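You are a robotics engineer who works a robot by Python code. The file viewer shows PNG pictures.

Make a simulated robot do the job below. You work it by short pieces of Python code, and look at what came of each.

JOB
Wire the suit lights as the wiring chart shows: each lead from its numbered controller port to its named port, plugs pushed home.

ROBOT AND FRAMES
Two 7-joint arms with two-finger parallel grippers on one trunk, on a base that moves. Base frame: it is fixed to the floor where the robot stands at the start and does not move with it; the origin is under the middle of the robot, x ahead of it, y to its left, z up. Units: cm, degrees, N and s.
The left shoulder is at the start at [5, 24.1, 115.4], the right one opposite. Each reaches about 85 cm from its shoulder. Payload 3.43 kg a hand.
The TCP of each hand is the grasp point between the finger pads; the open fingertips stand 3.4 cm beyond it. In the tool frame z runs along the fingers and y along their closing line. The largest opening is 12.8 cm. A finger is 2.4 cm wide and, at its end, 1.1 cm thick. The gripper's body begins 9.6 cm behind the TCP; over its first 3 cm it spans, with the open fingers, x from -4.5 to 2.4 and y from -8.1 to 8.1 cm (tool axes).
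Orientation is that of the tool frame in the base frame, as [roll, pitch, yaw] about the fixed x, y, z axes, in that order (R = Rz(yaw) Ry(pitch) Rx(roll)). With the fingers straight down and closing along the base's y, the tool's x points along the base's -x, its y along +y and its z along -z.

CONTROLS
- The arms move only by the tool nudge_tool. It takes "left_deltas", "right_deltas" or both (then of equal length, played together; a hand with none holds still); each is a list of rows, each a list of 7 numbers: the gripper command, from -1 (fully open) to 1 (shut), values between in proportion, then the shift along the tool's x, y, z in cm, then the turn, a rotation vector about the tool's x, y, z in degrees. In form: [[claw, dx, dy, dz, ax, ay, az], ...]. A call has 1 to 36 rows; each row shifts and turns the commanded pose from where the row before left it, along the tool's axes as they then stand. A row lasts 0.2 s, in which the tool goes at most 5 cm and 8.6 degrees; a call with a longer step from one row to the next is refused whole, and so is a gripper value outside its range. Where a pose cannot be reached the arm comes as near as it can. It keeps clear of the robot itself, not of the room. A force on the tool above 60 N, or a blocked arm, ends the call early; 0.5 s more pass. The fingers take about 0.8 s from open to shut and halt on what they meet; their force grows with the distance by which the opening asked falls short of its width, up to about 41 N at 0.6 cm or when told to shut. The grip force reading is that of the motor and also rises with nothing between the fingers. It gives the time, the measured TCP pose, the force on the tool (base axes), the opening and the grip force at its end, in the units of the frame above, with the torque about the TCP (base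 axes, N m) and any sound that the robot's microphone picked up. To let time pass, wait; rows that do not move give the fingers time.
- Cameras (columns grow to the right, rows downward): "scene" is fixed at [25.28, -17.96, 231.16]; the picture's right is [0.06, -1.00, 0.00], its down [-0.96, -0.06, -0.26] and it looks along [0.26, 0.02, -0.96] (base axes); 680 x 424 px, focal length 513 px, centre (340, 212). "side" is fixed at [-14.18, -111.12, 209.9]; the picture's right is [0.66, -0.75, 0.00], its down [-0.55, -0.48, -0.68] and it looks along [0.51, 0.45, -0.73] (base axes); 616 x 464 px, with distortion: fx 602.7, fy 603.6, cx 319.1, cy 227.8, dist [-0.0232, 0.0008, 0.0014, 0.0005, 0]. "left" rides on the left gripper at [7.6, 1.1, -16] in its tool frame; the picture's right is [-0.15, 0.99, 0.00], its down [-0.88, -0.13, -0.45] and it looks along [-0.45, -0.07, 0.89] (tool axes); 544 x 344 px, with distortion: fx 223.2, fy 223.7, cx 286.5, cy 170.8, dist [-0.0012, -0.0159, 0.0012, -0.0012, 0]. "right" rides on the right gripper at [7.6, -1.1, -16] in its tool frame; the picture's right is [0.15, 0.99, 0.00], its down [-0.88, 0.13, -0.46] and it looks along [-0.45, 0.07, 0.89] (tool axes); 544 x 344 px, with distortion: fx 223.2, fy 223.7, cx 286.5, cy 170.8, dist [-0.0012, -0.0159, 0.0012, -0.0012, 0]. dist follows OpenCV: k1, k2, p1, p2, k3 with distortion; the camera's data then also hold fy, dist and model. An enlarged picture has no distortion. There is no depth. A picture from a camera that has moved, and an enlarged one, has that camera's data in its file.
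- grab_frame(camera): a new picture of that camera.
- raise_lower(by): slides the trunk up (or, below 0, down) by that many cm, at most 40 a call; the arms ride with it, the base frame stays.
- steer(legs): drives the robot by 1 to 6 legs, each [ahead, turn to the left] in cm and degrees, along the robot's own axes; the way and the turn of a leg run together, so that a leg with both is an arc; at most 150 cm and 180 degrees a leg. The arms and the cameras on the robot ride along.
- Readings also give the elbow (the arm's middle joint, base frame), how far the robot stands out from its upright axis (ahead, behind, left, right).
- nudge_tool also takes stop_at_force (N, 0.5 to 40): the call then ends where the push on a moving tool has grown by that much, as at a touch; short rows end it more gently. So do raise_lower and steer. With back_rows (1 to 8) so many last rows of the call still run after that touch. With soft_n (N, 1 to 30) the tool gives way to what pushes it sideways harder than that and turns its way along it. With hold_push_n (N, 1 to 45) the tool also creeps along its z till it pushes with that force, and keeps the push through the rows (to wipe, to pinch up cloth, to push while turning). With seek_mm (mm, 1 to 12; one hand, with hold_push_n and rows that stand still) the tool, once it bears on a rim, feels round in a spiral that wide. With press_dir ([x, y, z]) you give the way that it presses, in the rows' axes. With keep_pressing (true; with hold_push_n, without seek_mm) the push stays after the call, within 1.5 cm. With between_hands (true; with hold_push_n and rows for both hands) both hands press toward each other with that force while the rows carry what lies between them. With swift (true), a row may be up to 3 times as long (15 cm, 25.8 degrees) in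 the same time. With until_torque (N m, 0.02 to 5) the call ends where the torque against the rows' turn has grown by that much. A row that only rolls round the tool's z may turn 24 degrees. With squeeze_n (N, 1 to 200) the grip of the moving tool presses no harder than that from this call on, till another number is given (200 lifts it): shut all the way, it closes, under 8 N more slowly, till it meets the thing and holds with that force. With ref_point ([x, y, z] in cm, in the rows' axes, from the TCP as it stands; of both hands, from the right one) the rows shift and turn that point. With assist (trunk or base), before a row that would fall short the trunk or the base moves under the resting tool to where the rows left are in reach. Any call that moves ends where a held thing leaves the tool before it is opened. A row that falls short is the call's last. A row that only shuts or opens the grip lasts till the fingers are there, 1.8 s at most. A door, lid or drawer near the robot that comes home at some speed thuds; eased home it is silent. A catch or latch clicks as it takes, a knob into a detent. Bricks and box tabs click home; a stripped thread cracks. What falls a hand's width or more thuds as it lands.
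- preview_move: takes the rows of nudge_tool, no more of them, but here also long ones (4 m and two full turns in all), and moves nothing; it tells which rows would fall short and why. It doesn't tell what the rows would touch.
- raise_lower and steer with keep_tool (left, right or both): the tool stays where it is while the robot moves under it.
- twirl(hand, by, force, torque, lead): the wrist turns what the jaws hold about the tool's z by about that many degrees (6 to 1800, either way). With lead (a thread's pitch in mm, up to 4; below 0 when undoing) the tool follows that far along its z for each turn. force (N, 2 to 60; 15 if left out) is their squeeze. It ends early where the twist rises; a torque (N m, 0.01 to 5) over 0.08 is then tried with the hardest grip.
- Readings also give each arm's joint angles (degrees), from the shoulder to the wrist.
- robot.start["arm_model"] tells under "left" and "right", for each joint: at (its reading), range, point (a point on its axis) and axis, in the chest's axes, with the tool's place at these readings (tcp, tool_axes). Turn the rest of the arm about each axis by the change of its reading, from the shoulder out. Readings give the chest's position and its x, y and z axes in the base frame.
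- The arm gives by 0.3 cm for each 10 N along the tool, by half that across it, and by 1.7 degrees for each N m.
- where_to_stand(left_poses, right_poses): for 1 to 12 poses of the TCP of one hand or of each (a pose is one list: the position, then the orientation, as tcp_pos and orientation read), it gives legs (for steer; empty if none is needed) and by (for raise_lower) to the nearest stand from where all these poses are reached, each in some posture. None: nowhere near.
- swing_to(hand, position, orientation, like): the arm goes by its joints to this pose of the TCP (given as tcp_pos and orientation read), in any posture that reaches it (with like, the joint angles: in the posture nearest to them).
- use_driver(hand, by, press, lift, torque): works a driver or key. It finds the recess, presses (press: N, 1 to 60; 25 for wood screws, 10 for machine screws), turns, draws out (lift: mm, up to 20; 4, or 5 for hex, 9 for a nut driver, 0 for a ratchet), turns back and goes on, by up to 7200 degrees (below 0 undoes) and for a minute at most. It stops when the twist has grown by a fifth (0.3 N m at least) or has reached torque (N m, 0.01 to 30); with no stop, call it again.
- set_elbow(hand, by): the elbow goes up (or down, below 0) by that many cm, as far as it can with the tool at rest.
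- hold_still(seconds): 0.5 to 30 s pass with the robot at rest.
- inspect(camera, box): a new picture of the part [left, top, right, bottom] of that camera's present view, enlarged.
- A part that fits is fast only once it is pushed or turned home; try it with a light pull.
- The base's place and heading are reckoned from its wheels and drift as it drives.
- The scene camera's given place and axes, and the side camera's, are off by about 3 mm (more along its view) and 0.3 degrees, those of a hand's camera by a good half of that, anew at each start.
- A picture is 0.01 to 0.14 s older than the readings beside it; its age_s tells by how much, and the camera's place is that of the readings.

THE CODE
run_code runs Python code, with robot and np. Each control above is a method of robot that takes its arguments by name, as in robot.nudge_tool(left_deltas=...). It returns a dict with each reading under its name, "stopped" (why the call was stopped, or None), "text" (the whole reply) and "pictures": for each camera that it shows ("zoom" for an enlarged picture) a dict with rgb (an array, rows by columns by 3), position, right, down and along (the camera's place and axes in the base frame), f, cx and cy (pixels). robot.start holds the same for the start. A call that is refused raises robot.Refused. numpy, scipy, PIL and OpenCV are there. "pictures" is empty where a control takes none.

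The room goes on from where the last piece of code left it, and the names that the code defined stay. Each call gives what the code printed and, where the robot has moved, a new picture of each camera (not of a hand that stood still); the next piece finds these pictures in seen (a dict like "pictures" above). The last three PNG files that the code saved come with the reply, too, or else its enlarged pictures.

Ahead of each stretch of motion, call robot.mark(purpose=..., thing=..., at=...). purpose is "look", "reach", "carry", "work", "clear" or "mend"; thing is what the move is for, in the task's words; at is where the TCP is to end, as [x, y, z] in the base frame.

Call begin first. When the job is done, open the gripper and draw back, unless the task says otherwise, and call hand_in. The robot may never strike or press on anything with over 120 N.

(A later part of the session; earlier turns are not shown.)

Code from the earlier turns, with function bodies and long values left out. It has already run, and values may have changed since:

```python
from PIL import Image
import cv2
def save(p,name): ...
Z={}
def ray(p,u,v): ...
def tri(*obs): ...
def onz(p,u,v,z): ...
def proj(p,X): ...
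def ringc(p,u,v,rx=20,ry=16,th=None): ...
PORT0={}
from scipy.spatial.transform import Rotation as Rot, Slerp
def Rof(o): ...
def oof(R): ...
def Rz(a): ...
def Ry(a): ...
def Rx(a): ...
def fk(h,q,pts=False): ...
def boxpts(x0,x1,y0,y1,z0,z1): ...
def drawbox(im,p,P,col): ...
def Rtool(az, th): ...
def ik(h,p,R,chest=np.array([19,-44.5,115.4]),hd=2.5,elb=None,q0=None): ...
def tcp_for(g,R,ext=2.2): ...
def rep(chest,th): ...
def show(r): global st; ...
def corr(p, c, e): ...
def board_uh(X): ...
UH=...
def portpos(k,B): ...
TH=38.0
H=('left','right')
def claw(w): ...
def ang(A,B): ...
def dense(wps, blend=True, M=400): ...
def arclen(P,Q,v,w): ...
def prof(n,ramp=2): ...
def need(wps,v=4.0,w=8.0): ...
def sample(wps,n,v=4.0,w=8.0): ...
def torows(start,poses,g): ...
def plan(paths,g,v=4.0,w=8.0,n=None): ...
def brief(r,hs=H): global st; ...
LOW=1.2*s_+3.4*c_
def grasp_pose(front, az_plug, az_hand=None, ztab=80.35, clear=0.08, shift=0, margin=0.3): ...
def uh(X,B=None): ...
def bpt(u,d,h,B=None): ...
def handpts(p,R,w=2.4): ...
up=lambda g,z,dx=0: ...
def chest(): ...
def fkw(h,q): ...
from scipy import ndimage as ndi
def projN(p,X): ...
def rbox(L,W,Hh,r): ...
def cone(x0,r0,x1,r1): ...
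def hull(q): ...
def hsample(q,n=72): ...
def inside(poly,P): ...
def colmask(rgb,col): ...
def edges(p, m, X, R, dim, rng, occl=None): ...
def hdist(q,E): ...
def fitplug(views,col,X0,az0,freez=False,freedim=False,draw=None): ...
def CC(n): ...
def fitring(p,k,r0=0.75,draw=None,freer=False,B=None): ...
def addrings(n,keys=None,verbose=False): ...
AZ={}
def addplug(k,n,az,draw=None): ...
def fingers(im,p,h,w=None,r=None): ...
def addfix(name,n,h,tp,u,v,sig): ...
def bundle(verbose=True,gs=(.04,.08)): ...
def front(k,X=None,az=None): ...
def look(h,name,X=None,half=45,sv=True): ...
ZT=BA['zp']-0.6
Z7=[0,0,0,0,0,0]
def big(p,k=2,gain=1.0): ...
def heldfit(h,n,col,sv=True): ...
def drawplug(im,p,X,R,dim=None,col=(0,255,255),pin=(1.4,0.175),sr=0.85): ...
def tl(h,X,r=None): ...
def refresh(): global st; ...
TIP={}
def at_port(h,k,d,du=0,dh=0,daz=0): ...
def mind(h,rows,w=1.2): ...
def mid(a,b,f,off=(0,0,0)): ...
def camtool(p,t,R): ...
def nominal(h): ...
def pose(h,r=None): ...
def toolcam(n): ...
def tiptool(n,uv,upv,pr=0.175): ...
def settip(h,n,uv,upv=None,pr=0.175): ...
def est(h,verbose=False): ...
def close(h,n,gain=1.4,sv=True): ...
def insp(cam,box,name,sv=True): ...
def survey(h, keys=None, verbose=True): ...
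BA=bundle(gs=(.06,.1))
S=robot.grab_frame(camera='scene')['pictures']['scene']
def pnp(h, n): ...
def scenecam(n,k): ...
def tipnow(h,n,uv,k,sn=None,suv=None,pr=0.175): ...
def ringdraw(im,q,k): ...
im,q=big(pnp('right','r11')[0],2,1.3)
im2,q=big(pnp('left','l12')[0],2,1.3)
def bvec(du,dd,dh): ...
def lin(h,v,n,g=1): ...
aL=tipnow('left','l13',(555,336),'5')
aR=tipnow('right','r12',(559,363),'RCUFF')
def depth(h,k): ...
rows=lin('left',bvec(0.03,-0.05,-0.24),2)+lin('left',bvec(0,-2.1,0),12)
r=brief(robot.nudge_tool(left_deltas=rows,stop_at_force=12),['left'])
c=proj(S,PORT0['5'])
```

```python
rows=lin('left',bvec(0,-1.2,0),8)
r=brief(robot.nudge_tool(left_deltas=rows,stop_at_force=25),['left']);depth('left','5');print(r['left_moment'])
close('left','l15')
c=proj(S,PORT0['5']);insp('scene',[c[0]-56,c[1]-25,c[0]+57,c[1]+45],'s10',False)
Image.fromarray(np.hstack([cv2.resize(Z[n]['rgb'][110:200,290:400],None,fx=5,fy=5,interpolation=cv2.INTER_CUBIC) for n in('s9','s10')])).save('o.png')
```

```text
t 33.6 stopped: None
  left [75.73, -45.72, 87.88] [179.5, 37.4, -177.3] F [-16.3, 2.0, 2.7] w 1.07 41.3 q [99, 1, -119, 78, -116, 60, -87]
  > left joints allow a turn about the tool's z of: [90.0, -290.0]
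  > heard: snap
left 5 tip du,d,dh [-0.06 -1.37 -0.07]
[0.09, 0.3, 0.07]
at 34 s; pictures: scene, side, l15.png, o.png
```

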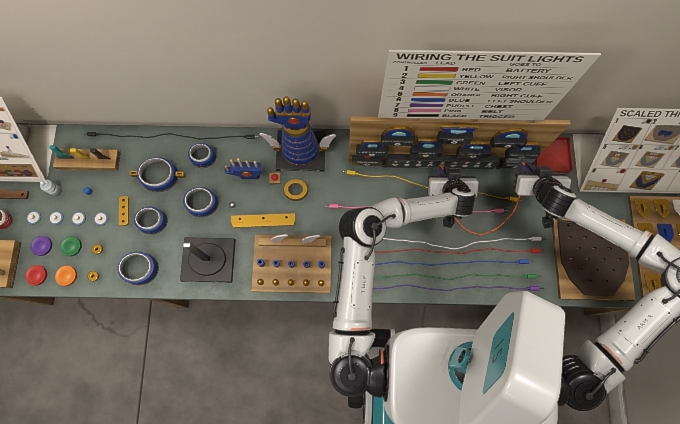

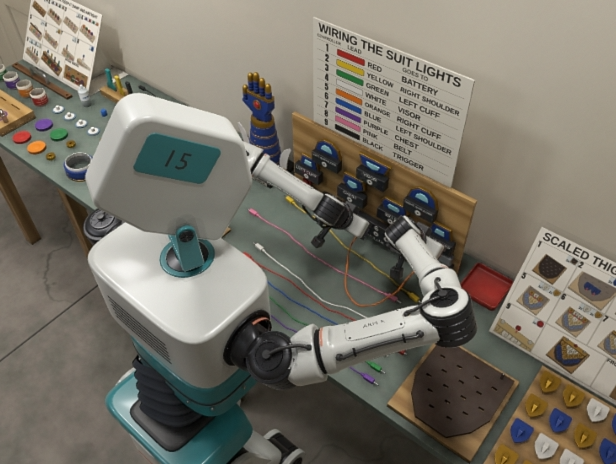

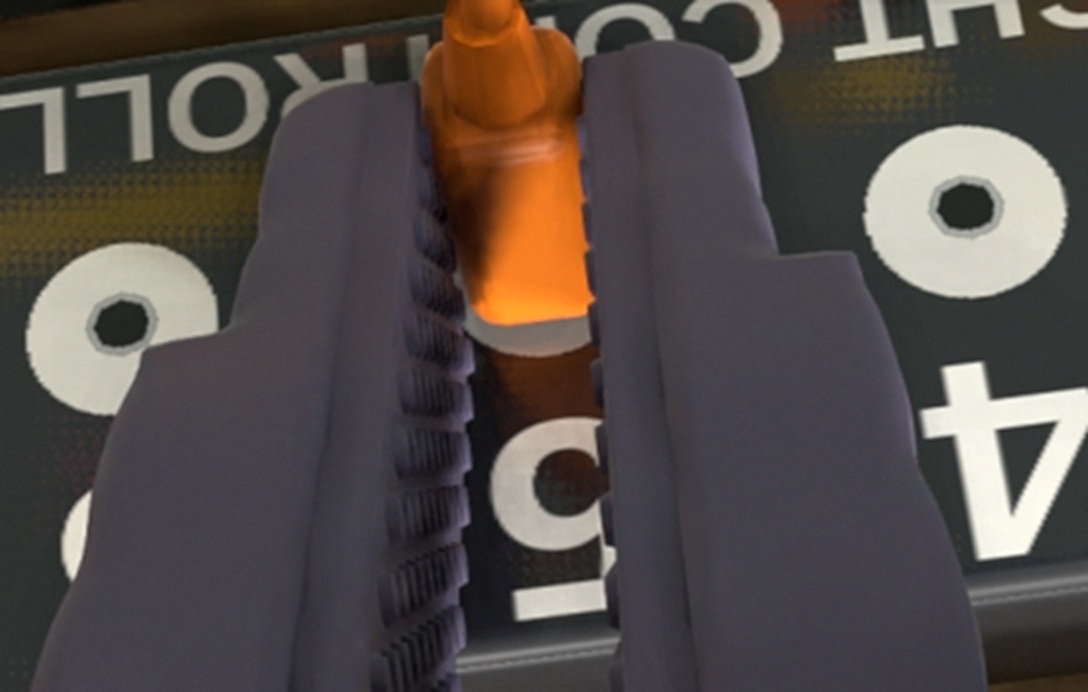

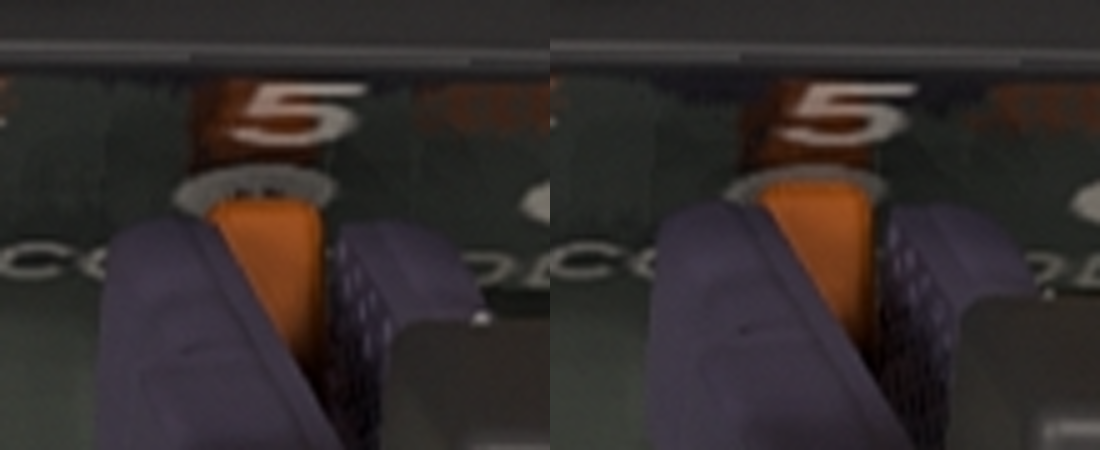

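```python
r=brief(robot.nudge_tool(left_deltas=lin('left',bvec(0,1.25,0),3)+[[1]+Z7]*2),['left']);depth('left','5')
robot.mark(purpose='work',thing='orange lead into RIGHT CUFF',at=at_port('right','RCUFF',-1.4)[0].tolist())
rows=lin('right',bvec(-0.06,-0.1,0.06),1)+lin('right',bvec(0,-2.75,0),10)
r=brief(robot.nudge_tool(right_deltas=rows,stop_at_force=28));depth('right','RCUFF');print(r['right_moment'])
close('right','r13')
def top(k,n,sv=True):
    c=proj(S,PORT0[k]);insp('scene',[c[0]-56,c[1]-25,c[0]+57,c[1]+45],n,False);c=np.round(projN(Z[n],PORT0[k])).astype(int)
    im=cv2.resize(Z[n]['rgb'][c[1]-35:c[1]+65,c[0]-70:c[0]+70],None,fx=4,fy=4,interpolation=cv2.INTER_CUBIC)
    if sv: Image.fromarray(im).save(n+'.png')
    return im
top('RCUFF','s11');
```

```text
t 34.7 stopped: None
  left [75.73, -45.84, 87.96] [-179.8, 38.3, -177.2] F [8.1, -3.0, -2.6] w 1.07 41.1 q [100, 2, -120, 80, -118, 59, -85]
  > left joints allow a turn about the tool's z of: [90.0, -290.0]
left 5 tip du,d,dh [-0.02 -1.37 -0.02]
t 37.6 stopped: stopped in row 11 (right hand): the force on the tool changed by as much as was asked; the commanded pose now lies on the row's line, as far along as the tool got
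  left [75.53, -45.73, 87.91] [-179.7, 38.2, -177.3] F [-2.0, -0.7, 0.9] w 1.07 40.8 q [100, 2, -120, 80, -118, 59, -85]
  right [76.94, -67.08, 95.59] [179.9, 37.1, -177.8] F [-5.8, -0.9, 1.7] w 1.06 40.9 q [113, 42, -123, 99, -111, 50, -113]
  > right joints allow a turn about the tool's z of: [300.0, -70.0]
  > heard: snap
  > stopped in row 11 (right hand): the force on the tool changed by as much as was asked; the commanded pose now lies on the row's line, as far along as the tool got
right RCUFF tip du,d,dh [-0.05 -1.27 -0.04]
[-0.04, 0.13, -0.01]
at 38 s; pictures: scene, right, side, r13.png, s11.png
```

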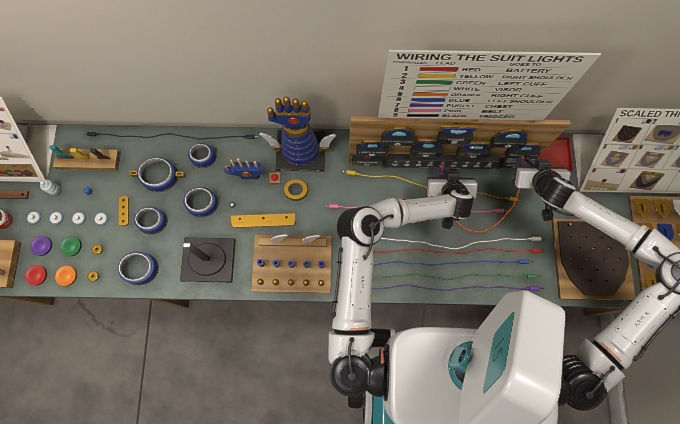

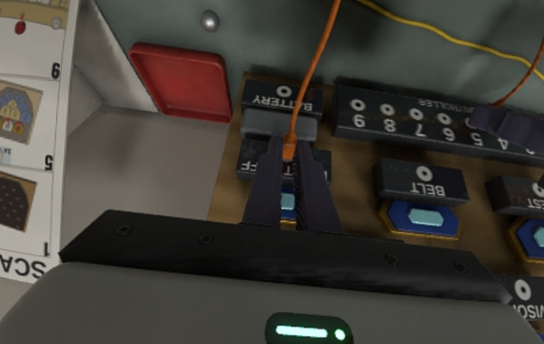

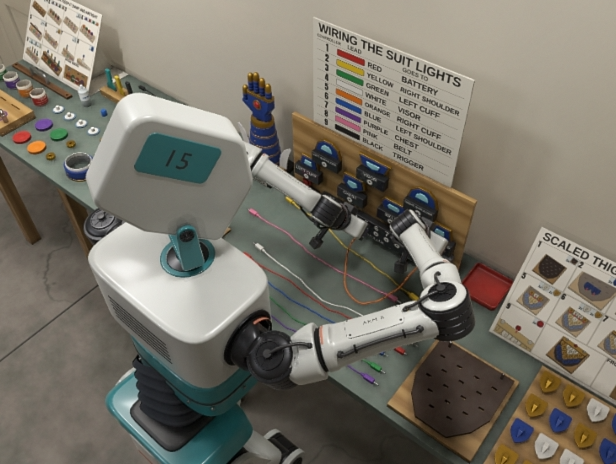

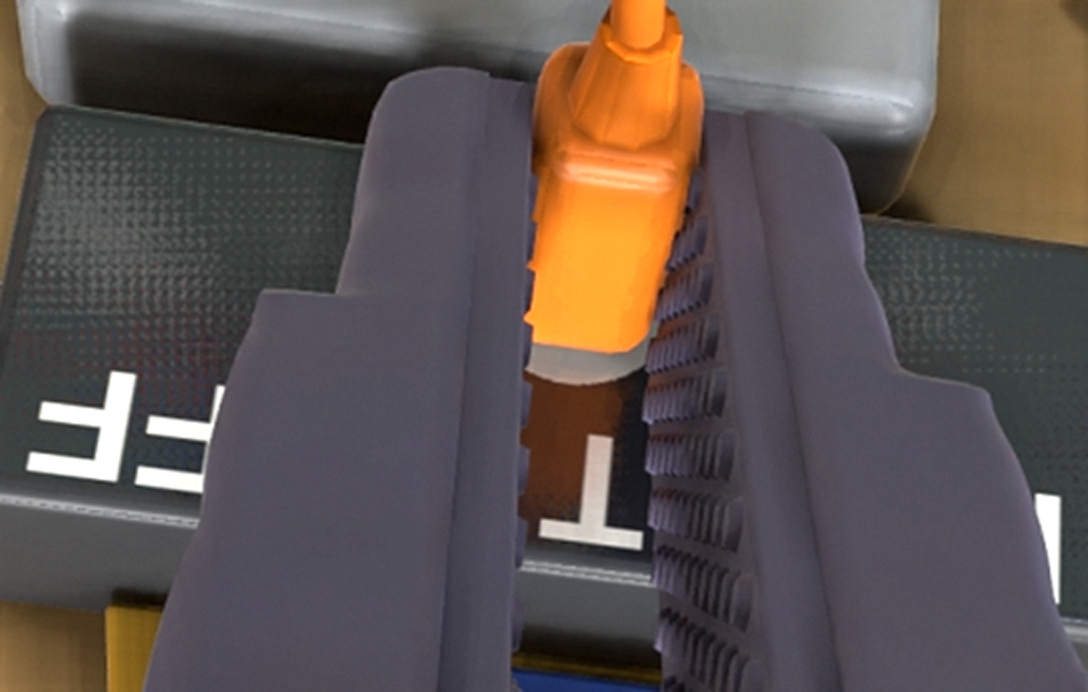

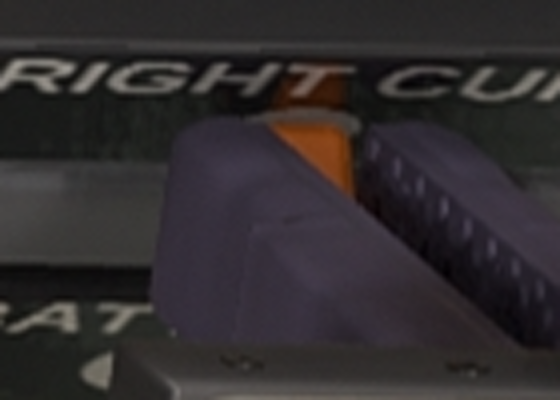

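```python
depth('left','5');close('left','l16');top('5','s12');
```

```text
left 5 tip du,d,dh [-0.   -1.15 -0.1 ]
at 38 s; pictures: l16.png, s12.png
```

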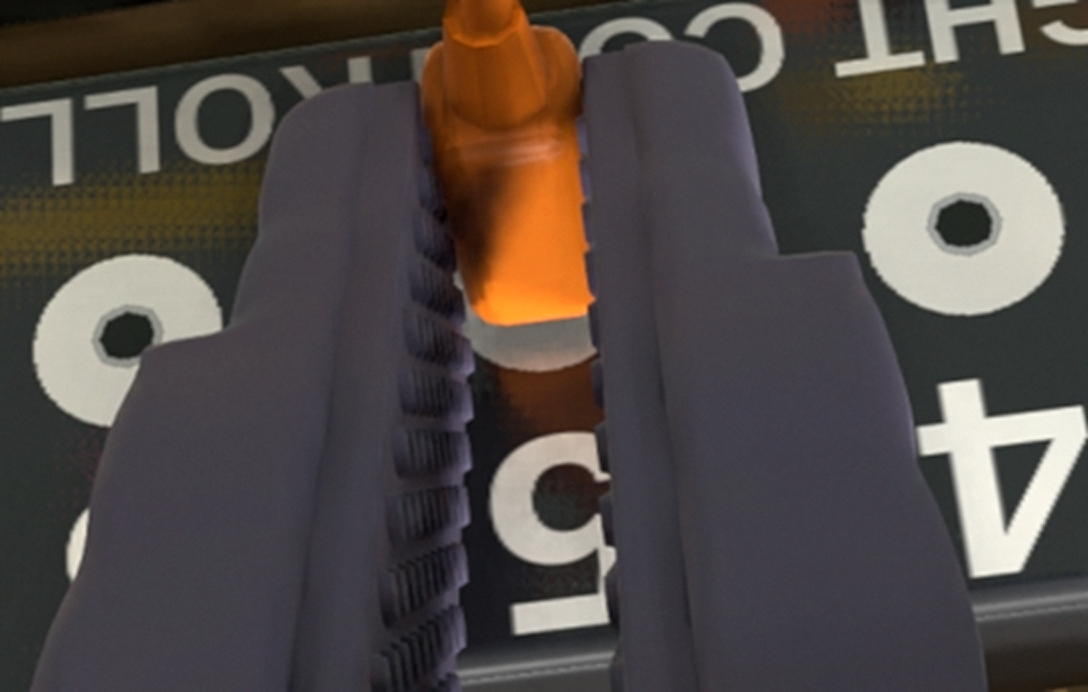

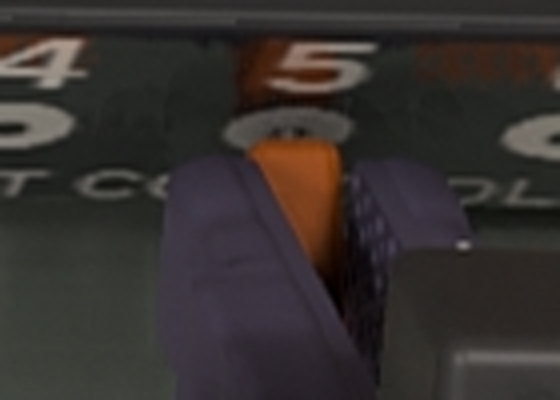

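```python
robot.mark(purpose='mend',thing='orange lead into port 5',at=at_port('left','5',-1.4)[0].tolist())
r=brief(robot.nudge_tool(left_deltas=lin('left',bvec(0,-1.6,0),6),stop_at_force=20));depth('left','5');depth('right','RCUFF')
Image.fromarray(np.hstack([top('5','s13',False),top('RCUFF','s14',False)])).save('o.png')
insp('scene',[320,150,560,300],'s15');
```

```text
t 39.4 stopped: stopped in row 6 (left hand): the force on the tool changed by as much as was asked; the commanded pose now lies on the row's line, as far along as the tool got
  left [75.63, -45.69, 88.05] [180.0, 37.6, -177.3] F [-3.8, 0.7, 1.1] w 1.07 41.3 q [100, 2, -119, 79, -116, 59, -86]
  right [76.92, -67.08, 95.56] [-180.0, 37.7, -177.7] F [-3.6, -1.0, -0.5] w 1.06 41.1 q [113, 42, -123, 100, -112, 50, -112]
  > left joints allow a turn about the tool's z of: [90.0, -290.0]
  > stopped in row 6 (left hand): the force on the tool changed by as much as was asked; the commanded pose now lies on the row's line, as far along as the tool got
left 5 tip du,d,dh [-0.07 -1.3  -0.01]
right RCUFF tip du,d,dh [-0.02 -1.24 -0.01]
at 39 s; pictures: scene, side, o.png, s15.png
```

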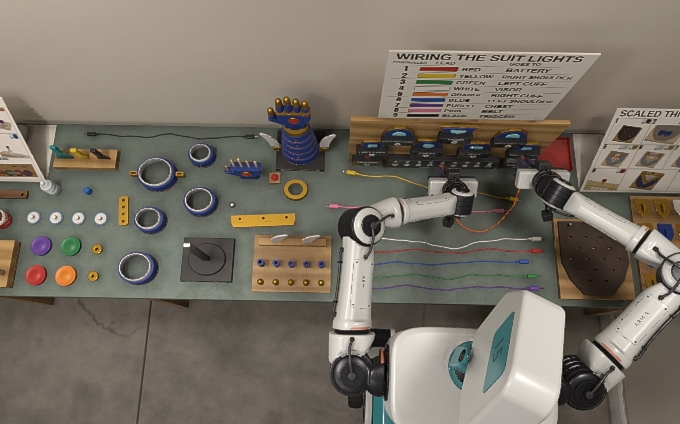

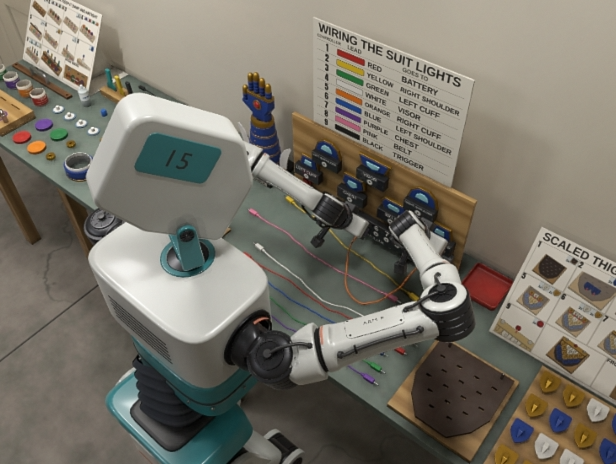

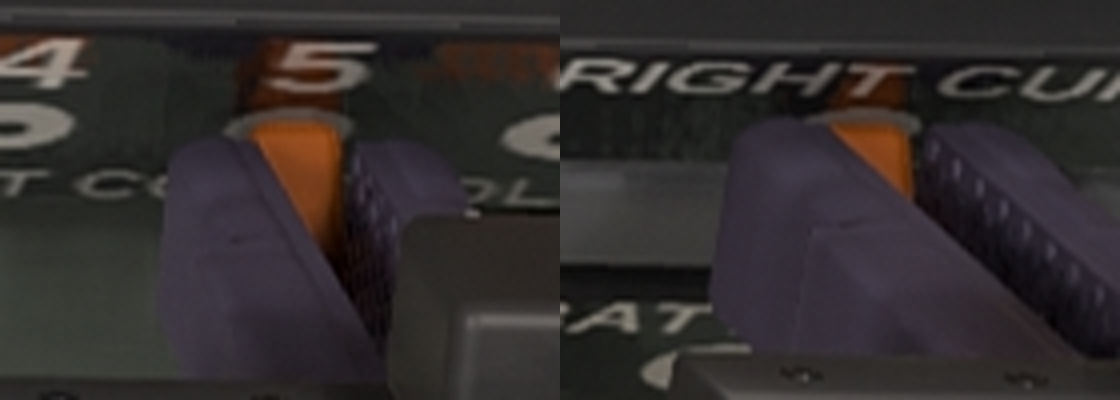

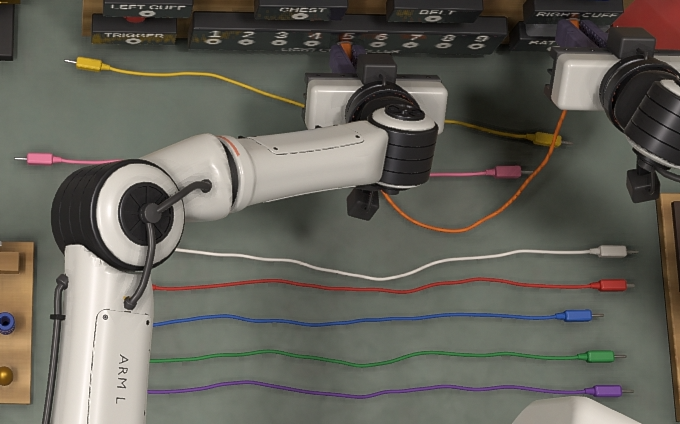

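```python
robot.mark(purpose='work',thing='orange lead, light pull on both plugs',at=pose('left')[0].tolist())
r=brief(robot.nudge_tool(left_deltas=lin('left',bvec(0,0.3,0),2)+[[1]+Z7]*3,right_deltas=lin('right',bvec(0,0.3,0),2)+[[1]+Z7]*3));depth('left','5');depth('right','RCUFF')
Image.fromarray(np.vstack([np.hstack([top('5','s16',False),top('RCUFF','s17',False)]),np.hstack([cv2.resize(Z[n]['rgb'][113:213,271:411],None,fx=4,fy=4,interpolation=cv2.INTER_CUBIC) for n in('s10','s9')])])).save('o.png')
```

```text
t 40.4 stopped: None
  left [75.71, -45.73, 87.95] [-179.9, 38.3, -177.1] F [2.2, -0.5, 1.3] w 1.07 41.4 q [100, 2, -120, 80, -118, 60, -85]
  right [77.04, -67.1, 95.53] [180.0, 38.1, -177.6] F [1.4, 0.5, 1.6] w 1.06 41.1 q [113, 42, -123, 100, -113, 50, -111]
  > left joints allow a turn about the tool's z of: [90.0, -290.0]
  > right joints allow a turn about the tool's z of: [300.0, -70.0]
left 5 tip du,d,dh [-0.05 -1.36 -0.09]
right RCUFF tip du,d,dh [ 0.02 -1.3  -0.11]
at 40 s; pictures: scene, side, o.png
```

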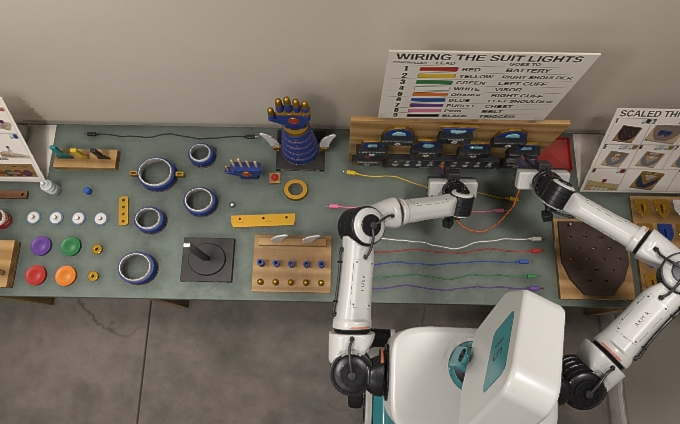

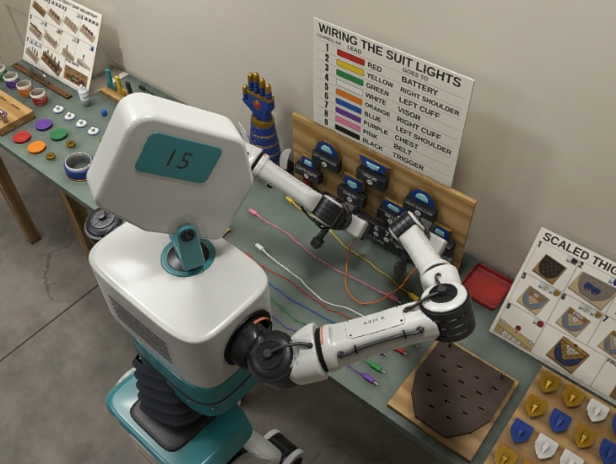

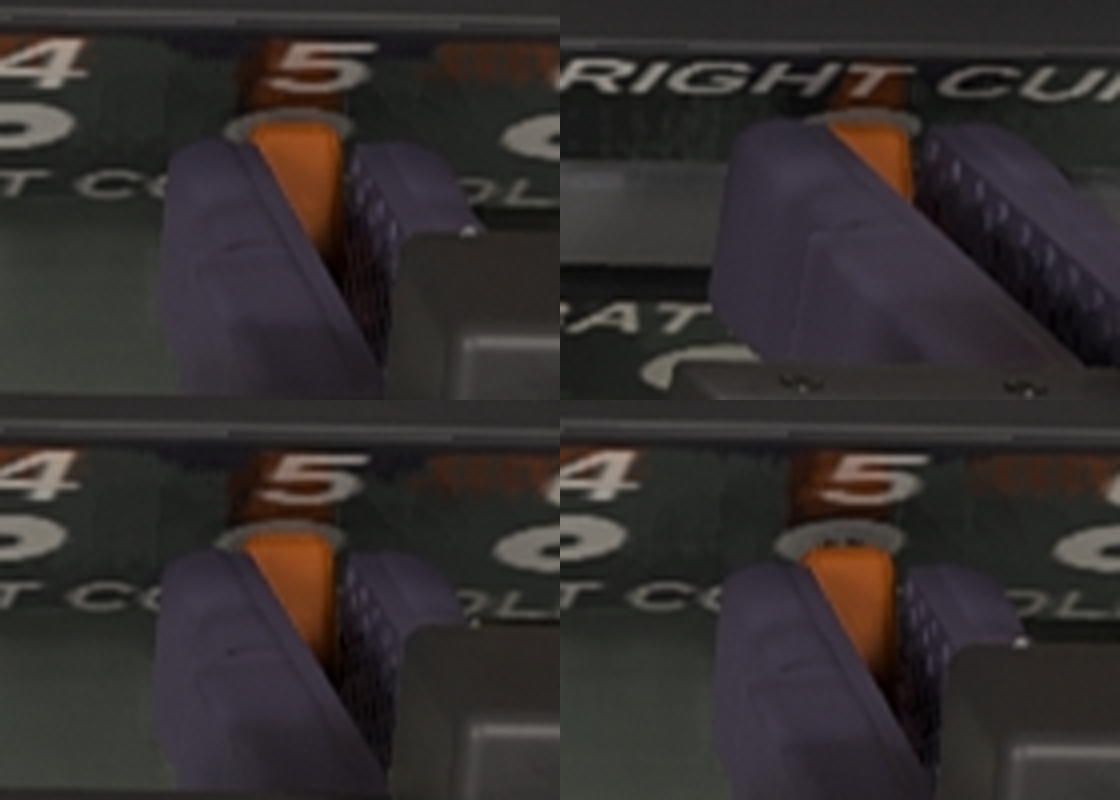

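```python
def fullcam(c):
    p=dict(robot.grab_frame(camera=c)['pictures'][c]);return p
insp('scene',[420,165,540,245],'s18');insp('side',[325,235,435,320],'d10')
def trace(col,na,nb,zs=np.arange(0.1,24,0.1),step=6):
    pa,pb=CC(na),CC(nb);ma=colmask(pa['rgb'],col)>0;mb=colmask(pb['rgb'],col)>0
    da=ndi.distance_transform_edt(ma);sk=(da>=ndi.maximum_filter(da,3))&(da>1.2);db=ndi.distance_transform_edt(~mb)-ndi.distance_transform_edt(mb)
    pts=[];V,U=np.nonzero(sk)
    for u,v in zip(U,V):
        if all(abs(u-a)+abs(v-b)>step for a,b in pts): pts.append((u,v))
    out=[]
    for u,v in pts:
        o,d=ray(pa,u,v);X=o+np.outer((ZT+zs-o[2])/d[2],d);q=projN(pb,X);s=ndi.map_coordinates(db,[q[:,1],q[:,0]],order=1,cval=99)
        lab,n=ndi.label(s<0)
        for i in range(1,n+1): out.append(X[lab==i].mean(0))
    return np.array(out)
def udz(X): 
    a=uh(X);a[...,2]=np.asarray(X)[...,2]-ZT;return a
T=udz(trace('or','s18','d10',step=22));print(T[np.argsort(-T[:,0])].round(1).tolist())
p=CC('l5');m=colmask(p['rgb'],'yel')>0
p=CC('s15');m=colmask(p['rgb'],'yel')>0
for u in range(100,300,14):
    v=np.nonzero(m[50:110,u])[0]
    if len(v): print(udz(onz(p,u,50+v.mean(),ZT+0.2)).round(2),end=' ')
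```

```text
[[22.2, 9.3, 1.6], [21.5, 11.2, 3.7], [21.2, 9.0, 1.2], [20.8, 9.2, 10.5], [20.5, 9.9, 9.9], [20.4, 10.7, 9.3], [20.1, 12.5, 7.9], [20.0, 11.2, 8.0], [19.8, 8.7, 0.7], [19.7, 13.2, 7.5], [19.6, 13.8, 1.8], [19.5, 10.6, 6.3], [19.4, 13.8, 6.6], [19.1, 14.3, 3.5], [18.9, 14.3, 6.0], [18.7, 9.6, 3.9], [18.6, 8.6, 0.7], [18.4, 14.8, 5.4], [18.3, 15.2, 3.8], [18.1, 9.0, 2.1], [18.0, 15.5, 4.8], [17.9, 15.1, 11.2], [17.5, 16.1, 4.2], [17.2, 12.9, 2.1], [17.2, 8.4, 0.8], [17.0, 16.7, 3.4], [16.7, 13.3, 1.2], [16.4, 16.4, 13.4], [16.4, 17.2, 2.9], [16.1, 8.1, 0.7], [15.8, 17.7, 2.4], [15.2, 17.5, 15.2], [15.0, 18.1, 2.0], [15.0, 7.8, 0.7], [14.3, 18.4, 1.5], [14.0, 7.5, 0.7], [13.7, 16.0, 13.2], [13.6, 19.1, 18.3], [13.6, 18.8, 1.0], [12.8, 7.2, 0.5], [12.5, 19.1, 0.6], [12.4, 20.2, 20.0], [12.2, 17.3, 15.8], [11.6, 7.1, 0.5], [11.3, 16.7, 15.0], [11.2, 21.4, 21.8], [10.9, 19.2, 0.6], [10.0, 22.4, 23.3], [9.8, 22.6, 22.0], [9.7, 19.1, 0.7], [9.6, 22.5, 20.2], [9.5, 22.4, 18.0], [9.4, 22.3, 15.6], [9.2, 23.0, 23.9], [9.0, 22.0, 12.7], [8.8, 18.9, 23.0], [8.5, 21.2, 9.2], [8.2, 19.3, 2.7], [8.2, 20.4, 6.5], [7.5, 18.6, 1.7], [7.1, 19.1, 3.4], [6.8, 18.0, 1.0], [6.2, 17.4, 0.8], [5.5, 16.7, 0.8], [5.0, 16.0, 0.7], [-4.0, 5.7, 0.8], [-4.9, 5.3, 0.8], [-6.0, 4.9, 0.7], [-7.2, 4.5, 0.6]]
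[-25.91   1.21   0.2 ] [-24.37   1.64   0.2 ] [-22.84   1.96   0.2 ] [-21.3    2.11   0.2 ] [-19.77   2.14   0.2 ] [-18.24   2.11   0.2 ] [-16.71   1.96   0.2 ] [-15.17   1.99   0.2 ] [-13.64   2.14   0.2 ] [-12.12   2.57   0.2 ] [-10.59   3.12   0.2 ] [-9.07  3.66  0.2 ] [-7.56  4.21  0.2 ] [-6.04  4.76  0.2 ] [-4.53  5.18  0.2 ]
at 40 s; pictures: s18.png, d10.png
```

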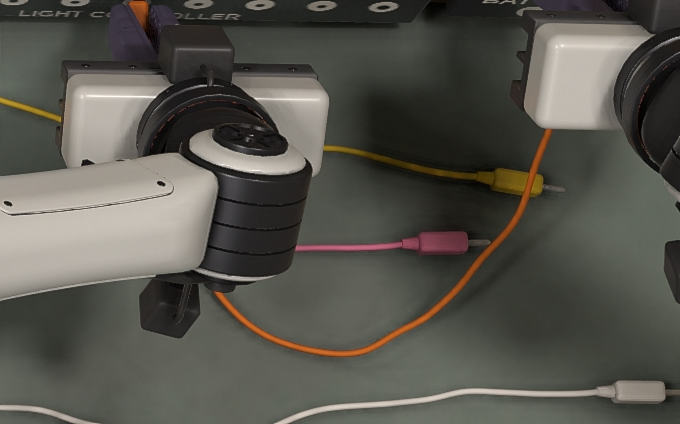

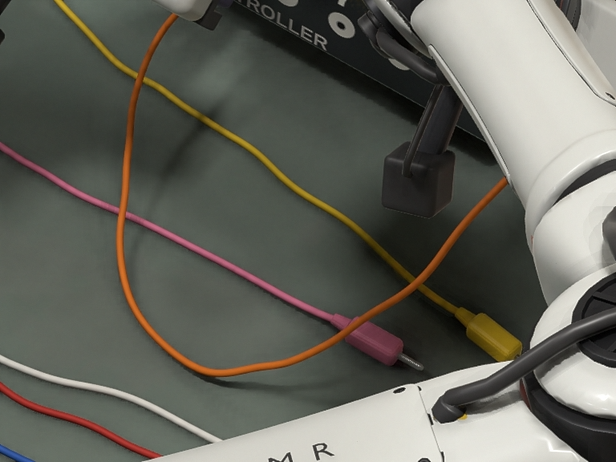

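```python
ZT=80.03;ZP=80.63
BAZ=lambda a:BA['B'][3]+a
def back(g,d): return (g[0]-g[1][:,2]*d,g[1])
def P_(u,d,z,azb,th=None): 
    p=bpt(u,d,0);p[2]=ZT+z;return p,Rtool(BAZ(azb),TH if th is None else th)
def still(rows,n=2):
    return {k:v+[[v[-1][0]]+Z7]*n for k,v in rows.items()}
def prefix(rows,pre):
    return {k:[list(x) for x in pre[k[:-7]]]+v for k,v in rows.items()}
OPEN=claw(2.4)
gR=grasp_pose(*front('pinkR'),ztab=ZT,clear=0.06,margin=0.4)
rk=P_(-20.8,1.2+1.15,LOW+0.05,6)
a,b=pose('left'),pose('right')
rows=plan({'left':[back(a,6),back(P_(-17,2.6,LOW+1,6),9),back(rk,5),back(rk,1.0)],
           'right':[back(b,6),P_(14.5,10.5,19,-45),back(gR,10),back(gR,4.0)]},OPEN,v=3.5,w=7.5)
print(len(rows['left_deltas']),[mind(h,rows[h+'_deltas'],2.4) for h in H])
rows=still(prefix(rows,{h:[[OPEN]+Z7] for h in H}))
print(robot.preview_move(**rows)['text'])
def simpath(h,rows):
    p,R=pose(h);out=[]
    for r_ in rows:
        p=p+R@np.array(r_[1:4]);R=R@Rot.from_rotvec(np.radians(r_[4:])).as_matrix();out.append((p,R))
    return out
HB=[(-2.4,2.4,-6.2,6.2,-14,-9.6),(-4.5,-2.4,-1.8,1.8,-14,-10),(-3.8,3.8,-3.8,3.8,-27,-14),(2,9.5,-2.8,2.8,-19,-14)]
def hdistance(p,R,X,w=2.4):
    L=(np.asarray(X)-p)@R;best=np.full(len(L),99.)
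    for bx in HB+[(-1.2,1.2,-w/2-1.1,w/2+1.1,0,3.4),(-1.3,1.3,-w/2-1.8,w/2+1.8,-9.6,0)]:
        lo,hi=np.array(bx[::2]),np.array(bx[1::2]);best=np.minimum(best,np.linalg.norm(np.maximum(np.maximum(lo-L,L-hi),0),axis=1))
    return best
def curve(pts,n=80):
    pts=np.array(pts,float);s=np.r_[0,np.cumsum(np.linalg.norm(np.diff(pts,axis=0),axis=1))];t=np.linspace(0,s[-1],n)
    return np.array([P_(*[np.interp(x,s,pts[:,j]) for j in range(3)],0)[0] for x in t])
ORANGE=curve([(21.5,3.7,12.7),(21.2,6.5,12),(20.8,9.2,10.5),(20.1,12.5,7.9),(18.9,14.3,6),(17,16.7,3.4),(14.3,18.4,1.5),(11,19.2,.5),(5,16,.7),(2,12,1.8),(0.5,8,3.7),(0,3.7,5)])
for h in H: print(h,[round(float(hdistance(p,R,ORANGE).min()),1) for p,R in simpath(h,rows[h+'_deltas'])])
```

```text
18 [(np.float64(-0.3), np.float64(0.84)), (np.float64(0.81), np.float64(3.21))]
every row is in reach
left [0.7, 0.7, 1.0, 2.8, 4.4, 4.6, 5.1, 6.3, 7.8, 9.4, 11.2, 13.1, 14.8, 15.9, 16.7, 17.4, 16.6, 16.1, 15.8, 15.8, 15.8]
right [0.9, 0.9, 1.9, 4.4, 4.4, 4.5, 4.8, 5.3, 6.0, 6.6, 6.4, 6.3, 6.3, 6.6, 6.8, 6.9, 4.4, 2.5, 1.6, 1.6, 1.6]
at 40 s; pictures: scene, side
```

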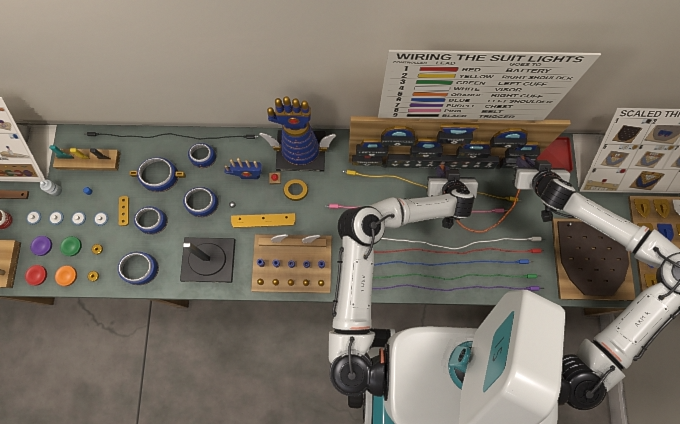

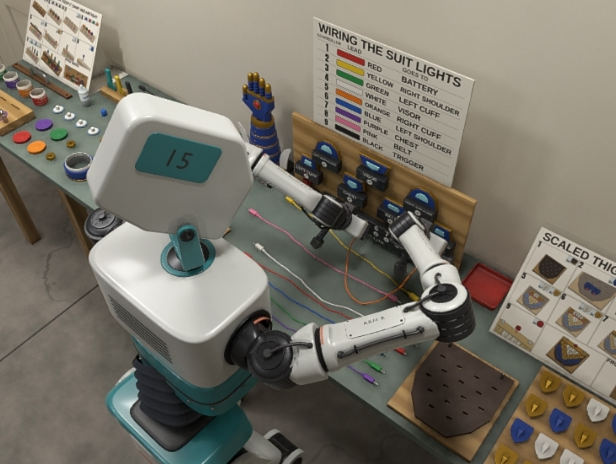

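```python
robot.mark(purpose='clear',thing='orange lead',at=back(pose('left'),6)[0].tolist())
r=robot.nudge_tool(**{k:v[:1] for k,v in rows.items()});brief(r,[])
robot.mark(purpose='reach',thing='yellow lead by the board; pink lead, right plug',at=gR[0].tolist())
r=brief(robot.nudge_tool(**{k:v[1:] for k,v in rows.items()}))
print(udz(pose('left')[0]).round(2),udz(back(rk,1)[0]).round(2),udz(pose('right')[0]).round(2),udz(back(gR,4)[0]).round(2))
look('left','l17',half=70);look('right','r14',X=BA['pl']['pinkR'])
```

```text
t 41.4 stopped: None
  > left joints allow a turn about the tool's z of: [90.0, -290.0]
  > right joints allow a turn about the tool's z of: [300.0, -70.0]
t 45.5 stopped: None
  left [75.37, -24.86, 84.07] [-179.7, 38.0, -171.6] F [0.2, -0.2, 0.0] w 2.49 0.1 q [98, 32, -126, 96, -132, 52, -84]
  right [67.14, -59.45, 86.86] [-179.9, 38.1, 92.7] F [1.4, -0.2, 0.3] w 2.48 0.1 q [96, 1, -121, 67, -90, 98, -29]
  > left joints allow a turn about the tool's z of: [100.0, -300.0]
  > right joints allow a turn about the tool's z of: [200.0, -140.0]
[-20.86   2.91   4.06] [-20.74   2.96   4.26] [13.39 12.79  6.8 ] [13.4  12.55  6.63]
at 46 s; pictures: scene, right, left, side, l17.png, r14.png
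```

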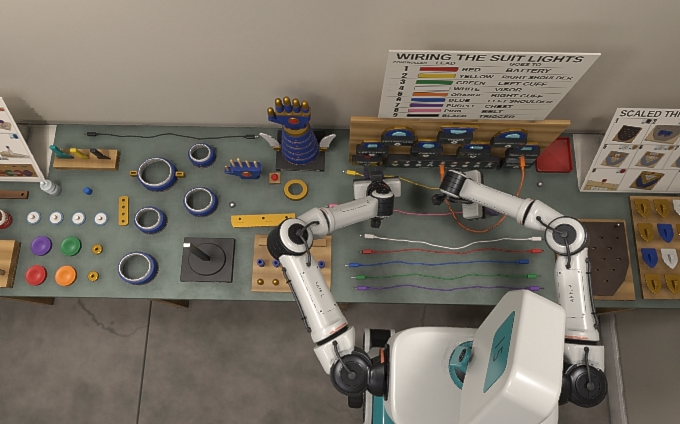

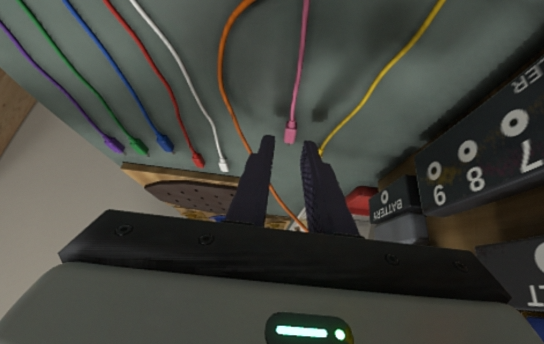

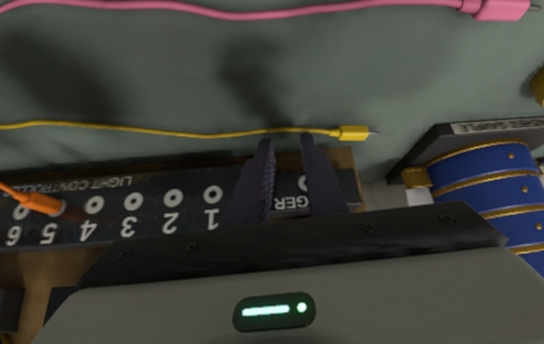

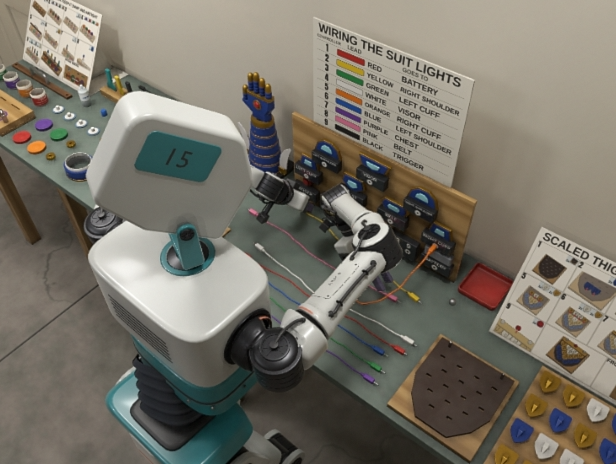

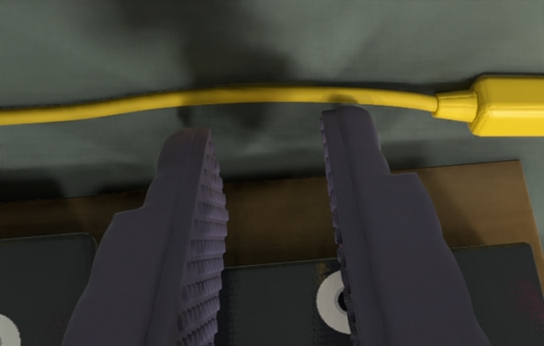

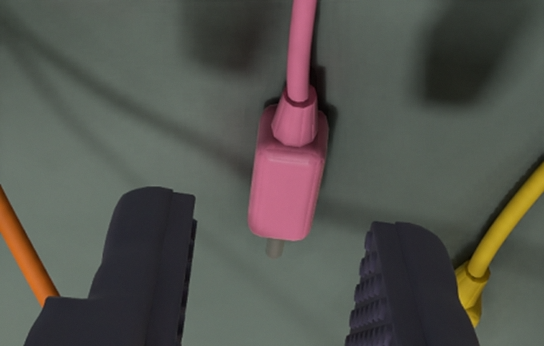

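```python
p=CC('l17')
print([udz(onz(p,u,v,ZT+0.19)).round(2).tolist() for u,v in((345,96),(400,99),(190,97))])
def seeplug(h,k,n,X0=None,az0=None,col=None):
    X0=BA['pl'][k].copy() if X0 is None else np.array(X0,float);X0[2]=ZP;az0=AZ[k] if az0 is None else az0
    x,e,m=fitplug([CC(n)],col or k[:-1],X0,az0);print(k,'u,d',udz(x[:3])[:2].round(2),'az_b',round(x[3]-BA['B'][3],1),'moved',(x[:2]-X0[:2]).round(2),'err',round(e,2),m)
    return x[:3],x[3]
X,az=seeplug('right','pinkR','r14')
gR=grasp_pose(*front('pinkR',X,az),ztab=ZT,clear=0.03,margin=0.4)
robot.mark(purpose='reach',thing='yellow lead by the board',at=rk[0].tolist())
r=brief(robot.nudge_tool(left_deltas=lin('left',bvec(0,-0.62,-0.55),2,OPEN)+lin('left',bvec(0,0,-0.5),4,OPEN),stop_at_force=2.5),['left'])
print(udz(pose('left')[0]).round(2),LOW)
robot.mark(purpose='reach',thing='pink lead, right plug',at=gR[0].tolist())
r=brief(robot.nudge_tool(**still(plan({'right':[gR]},OPEN,n=4),1)),['right']);print(udz(pose('right')[0]).round(2),udz(gR[0]).round(2))
look('left','l18',half=70);close('right','r15')
```

```text
[[-22.9, 1.7, 0.19], [-24.25, 1.38, 0.19], [-19.26, 2.18, 0.19]]
pinkR u,d [17.69 12.62] az_b -88.2 moved [-0.04  0.2 ] err 0.27 59
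t 47.0 stopped: stopped in row 5 (left hand): the force on the tool changed by as much as was asked; the commanded pose now lies on the row's line, as far along as the tool got
  left [75.93, -24.94, 83.38] [-179.7, 38.2, -171.6] F [-0.2, -0.2, -0.1] w 2.49 0.0 q [97, 31, -126, 94, -132, 51, -85]
  > left joints allow a turn about the tool's z of: [100.0, -300.0]
  > stopped in row 5 (left hand): the force on the tool changed by as much as was asked; the commanded pose now lies on the row's line, as far along as the tool got
[-20.85   2.29   3.36] 3.4180303326536445
t 48.1 stopped: None
  right [67.19, -61.77, 83.45] [-179.7, 38.2, 94.4] F [-1.1, 0.8, 2.6] w 2.48 0.0 q [93, 4, -123, 69, -93, 94, -29]
  > right joints allow a turn about the tool's z of: [200.0, -140.0]
[15.66 12.81  3.39] [15.66 12.68  3.45]
at 48 s; pictures: scene, right, left, side, l18.png, r15.png
```

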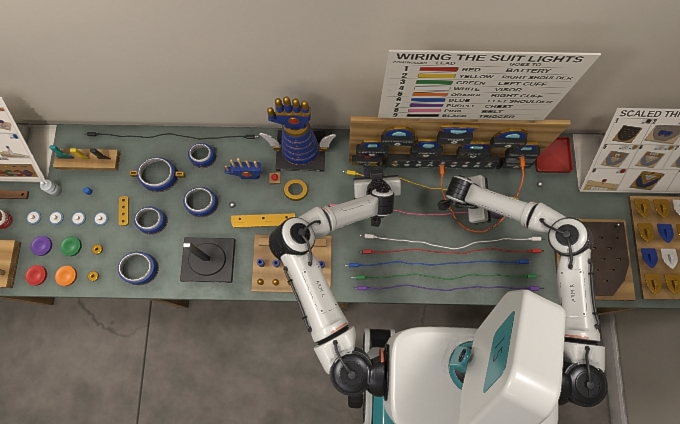

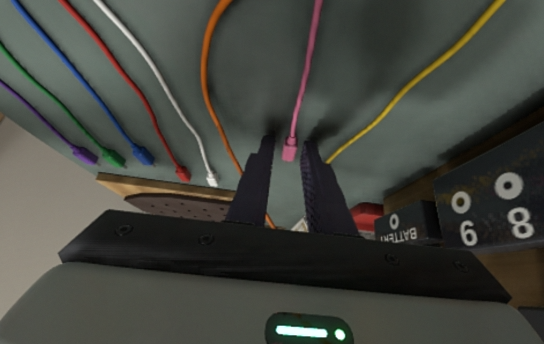

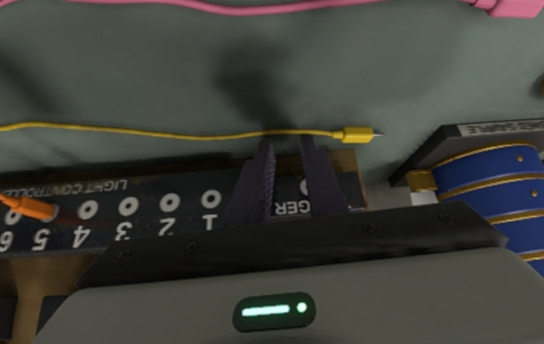

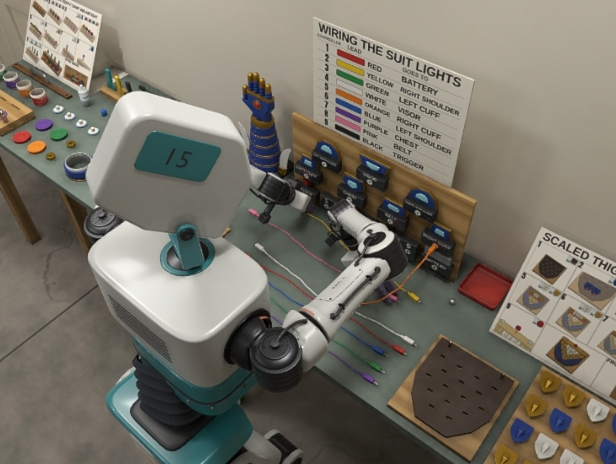

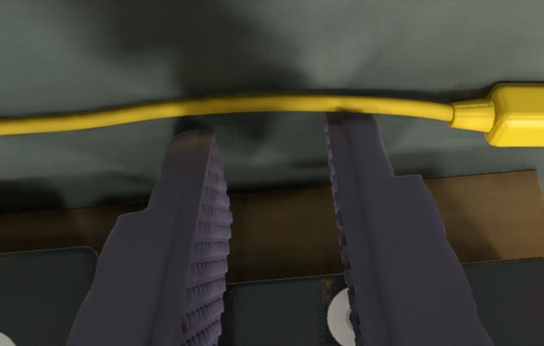

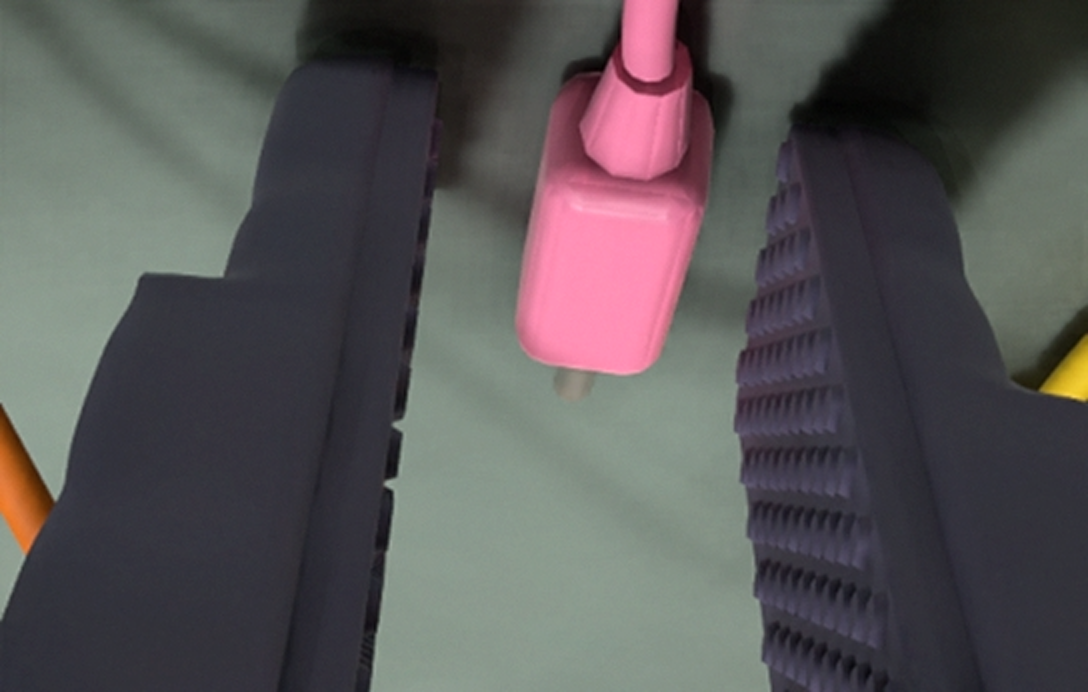

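```python
ZT=80.0;ZP=80.6
robot.mark(purpose='work',thing='yellow lead, drawn out from under the TRIGGER box',at=(pose('left')[0]+bvec(0,7.3,0)).tolist())
f=np.diff(np.r_[0,prof(8)[0]])
L=[lin('left',bvec(0,7.3*x,0.02*x),1,OPEN)[0] for x in f]
r=brief(robot.nudge_tool(left_deltas=L,right_deltas=[[1]+Z7]*8))
close('right','r16');look('left','l19',half=110);insp('scene',[320,150,433,221],'s19');
```

```text
t 50.2 stopped: None
  left [68.6, -25.52, 83.62] [-179.7, 38.2, -171.5] F [0.1, -0.4, -0.1] w 2.49 0.0 q [98, 37, -126, 112, -140, 61, -75]
  right [67.21, -61.78, 83.45] [-179.9, 38.2, 94.3] F [0.0, 0.1, 2.8] w 1.12 40.8 q [93, 4, -123, 69, -93, 94, -29]
  > left joints allow a turn about the tool's z of: [110.0, -290.0]
  > right joints allow a turn about the tool's z of: [200.0, -140.0]
at 50 s; pictures: scene, right, left, side, r16.png, l19.png, s19.png
```

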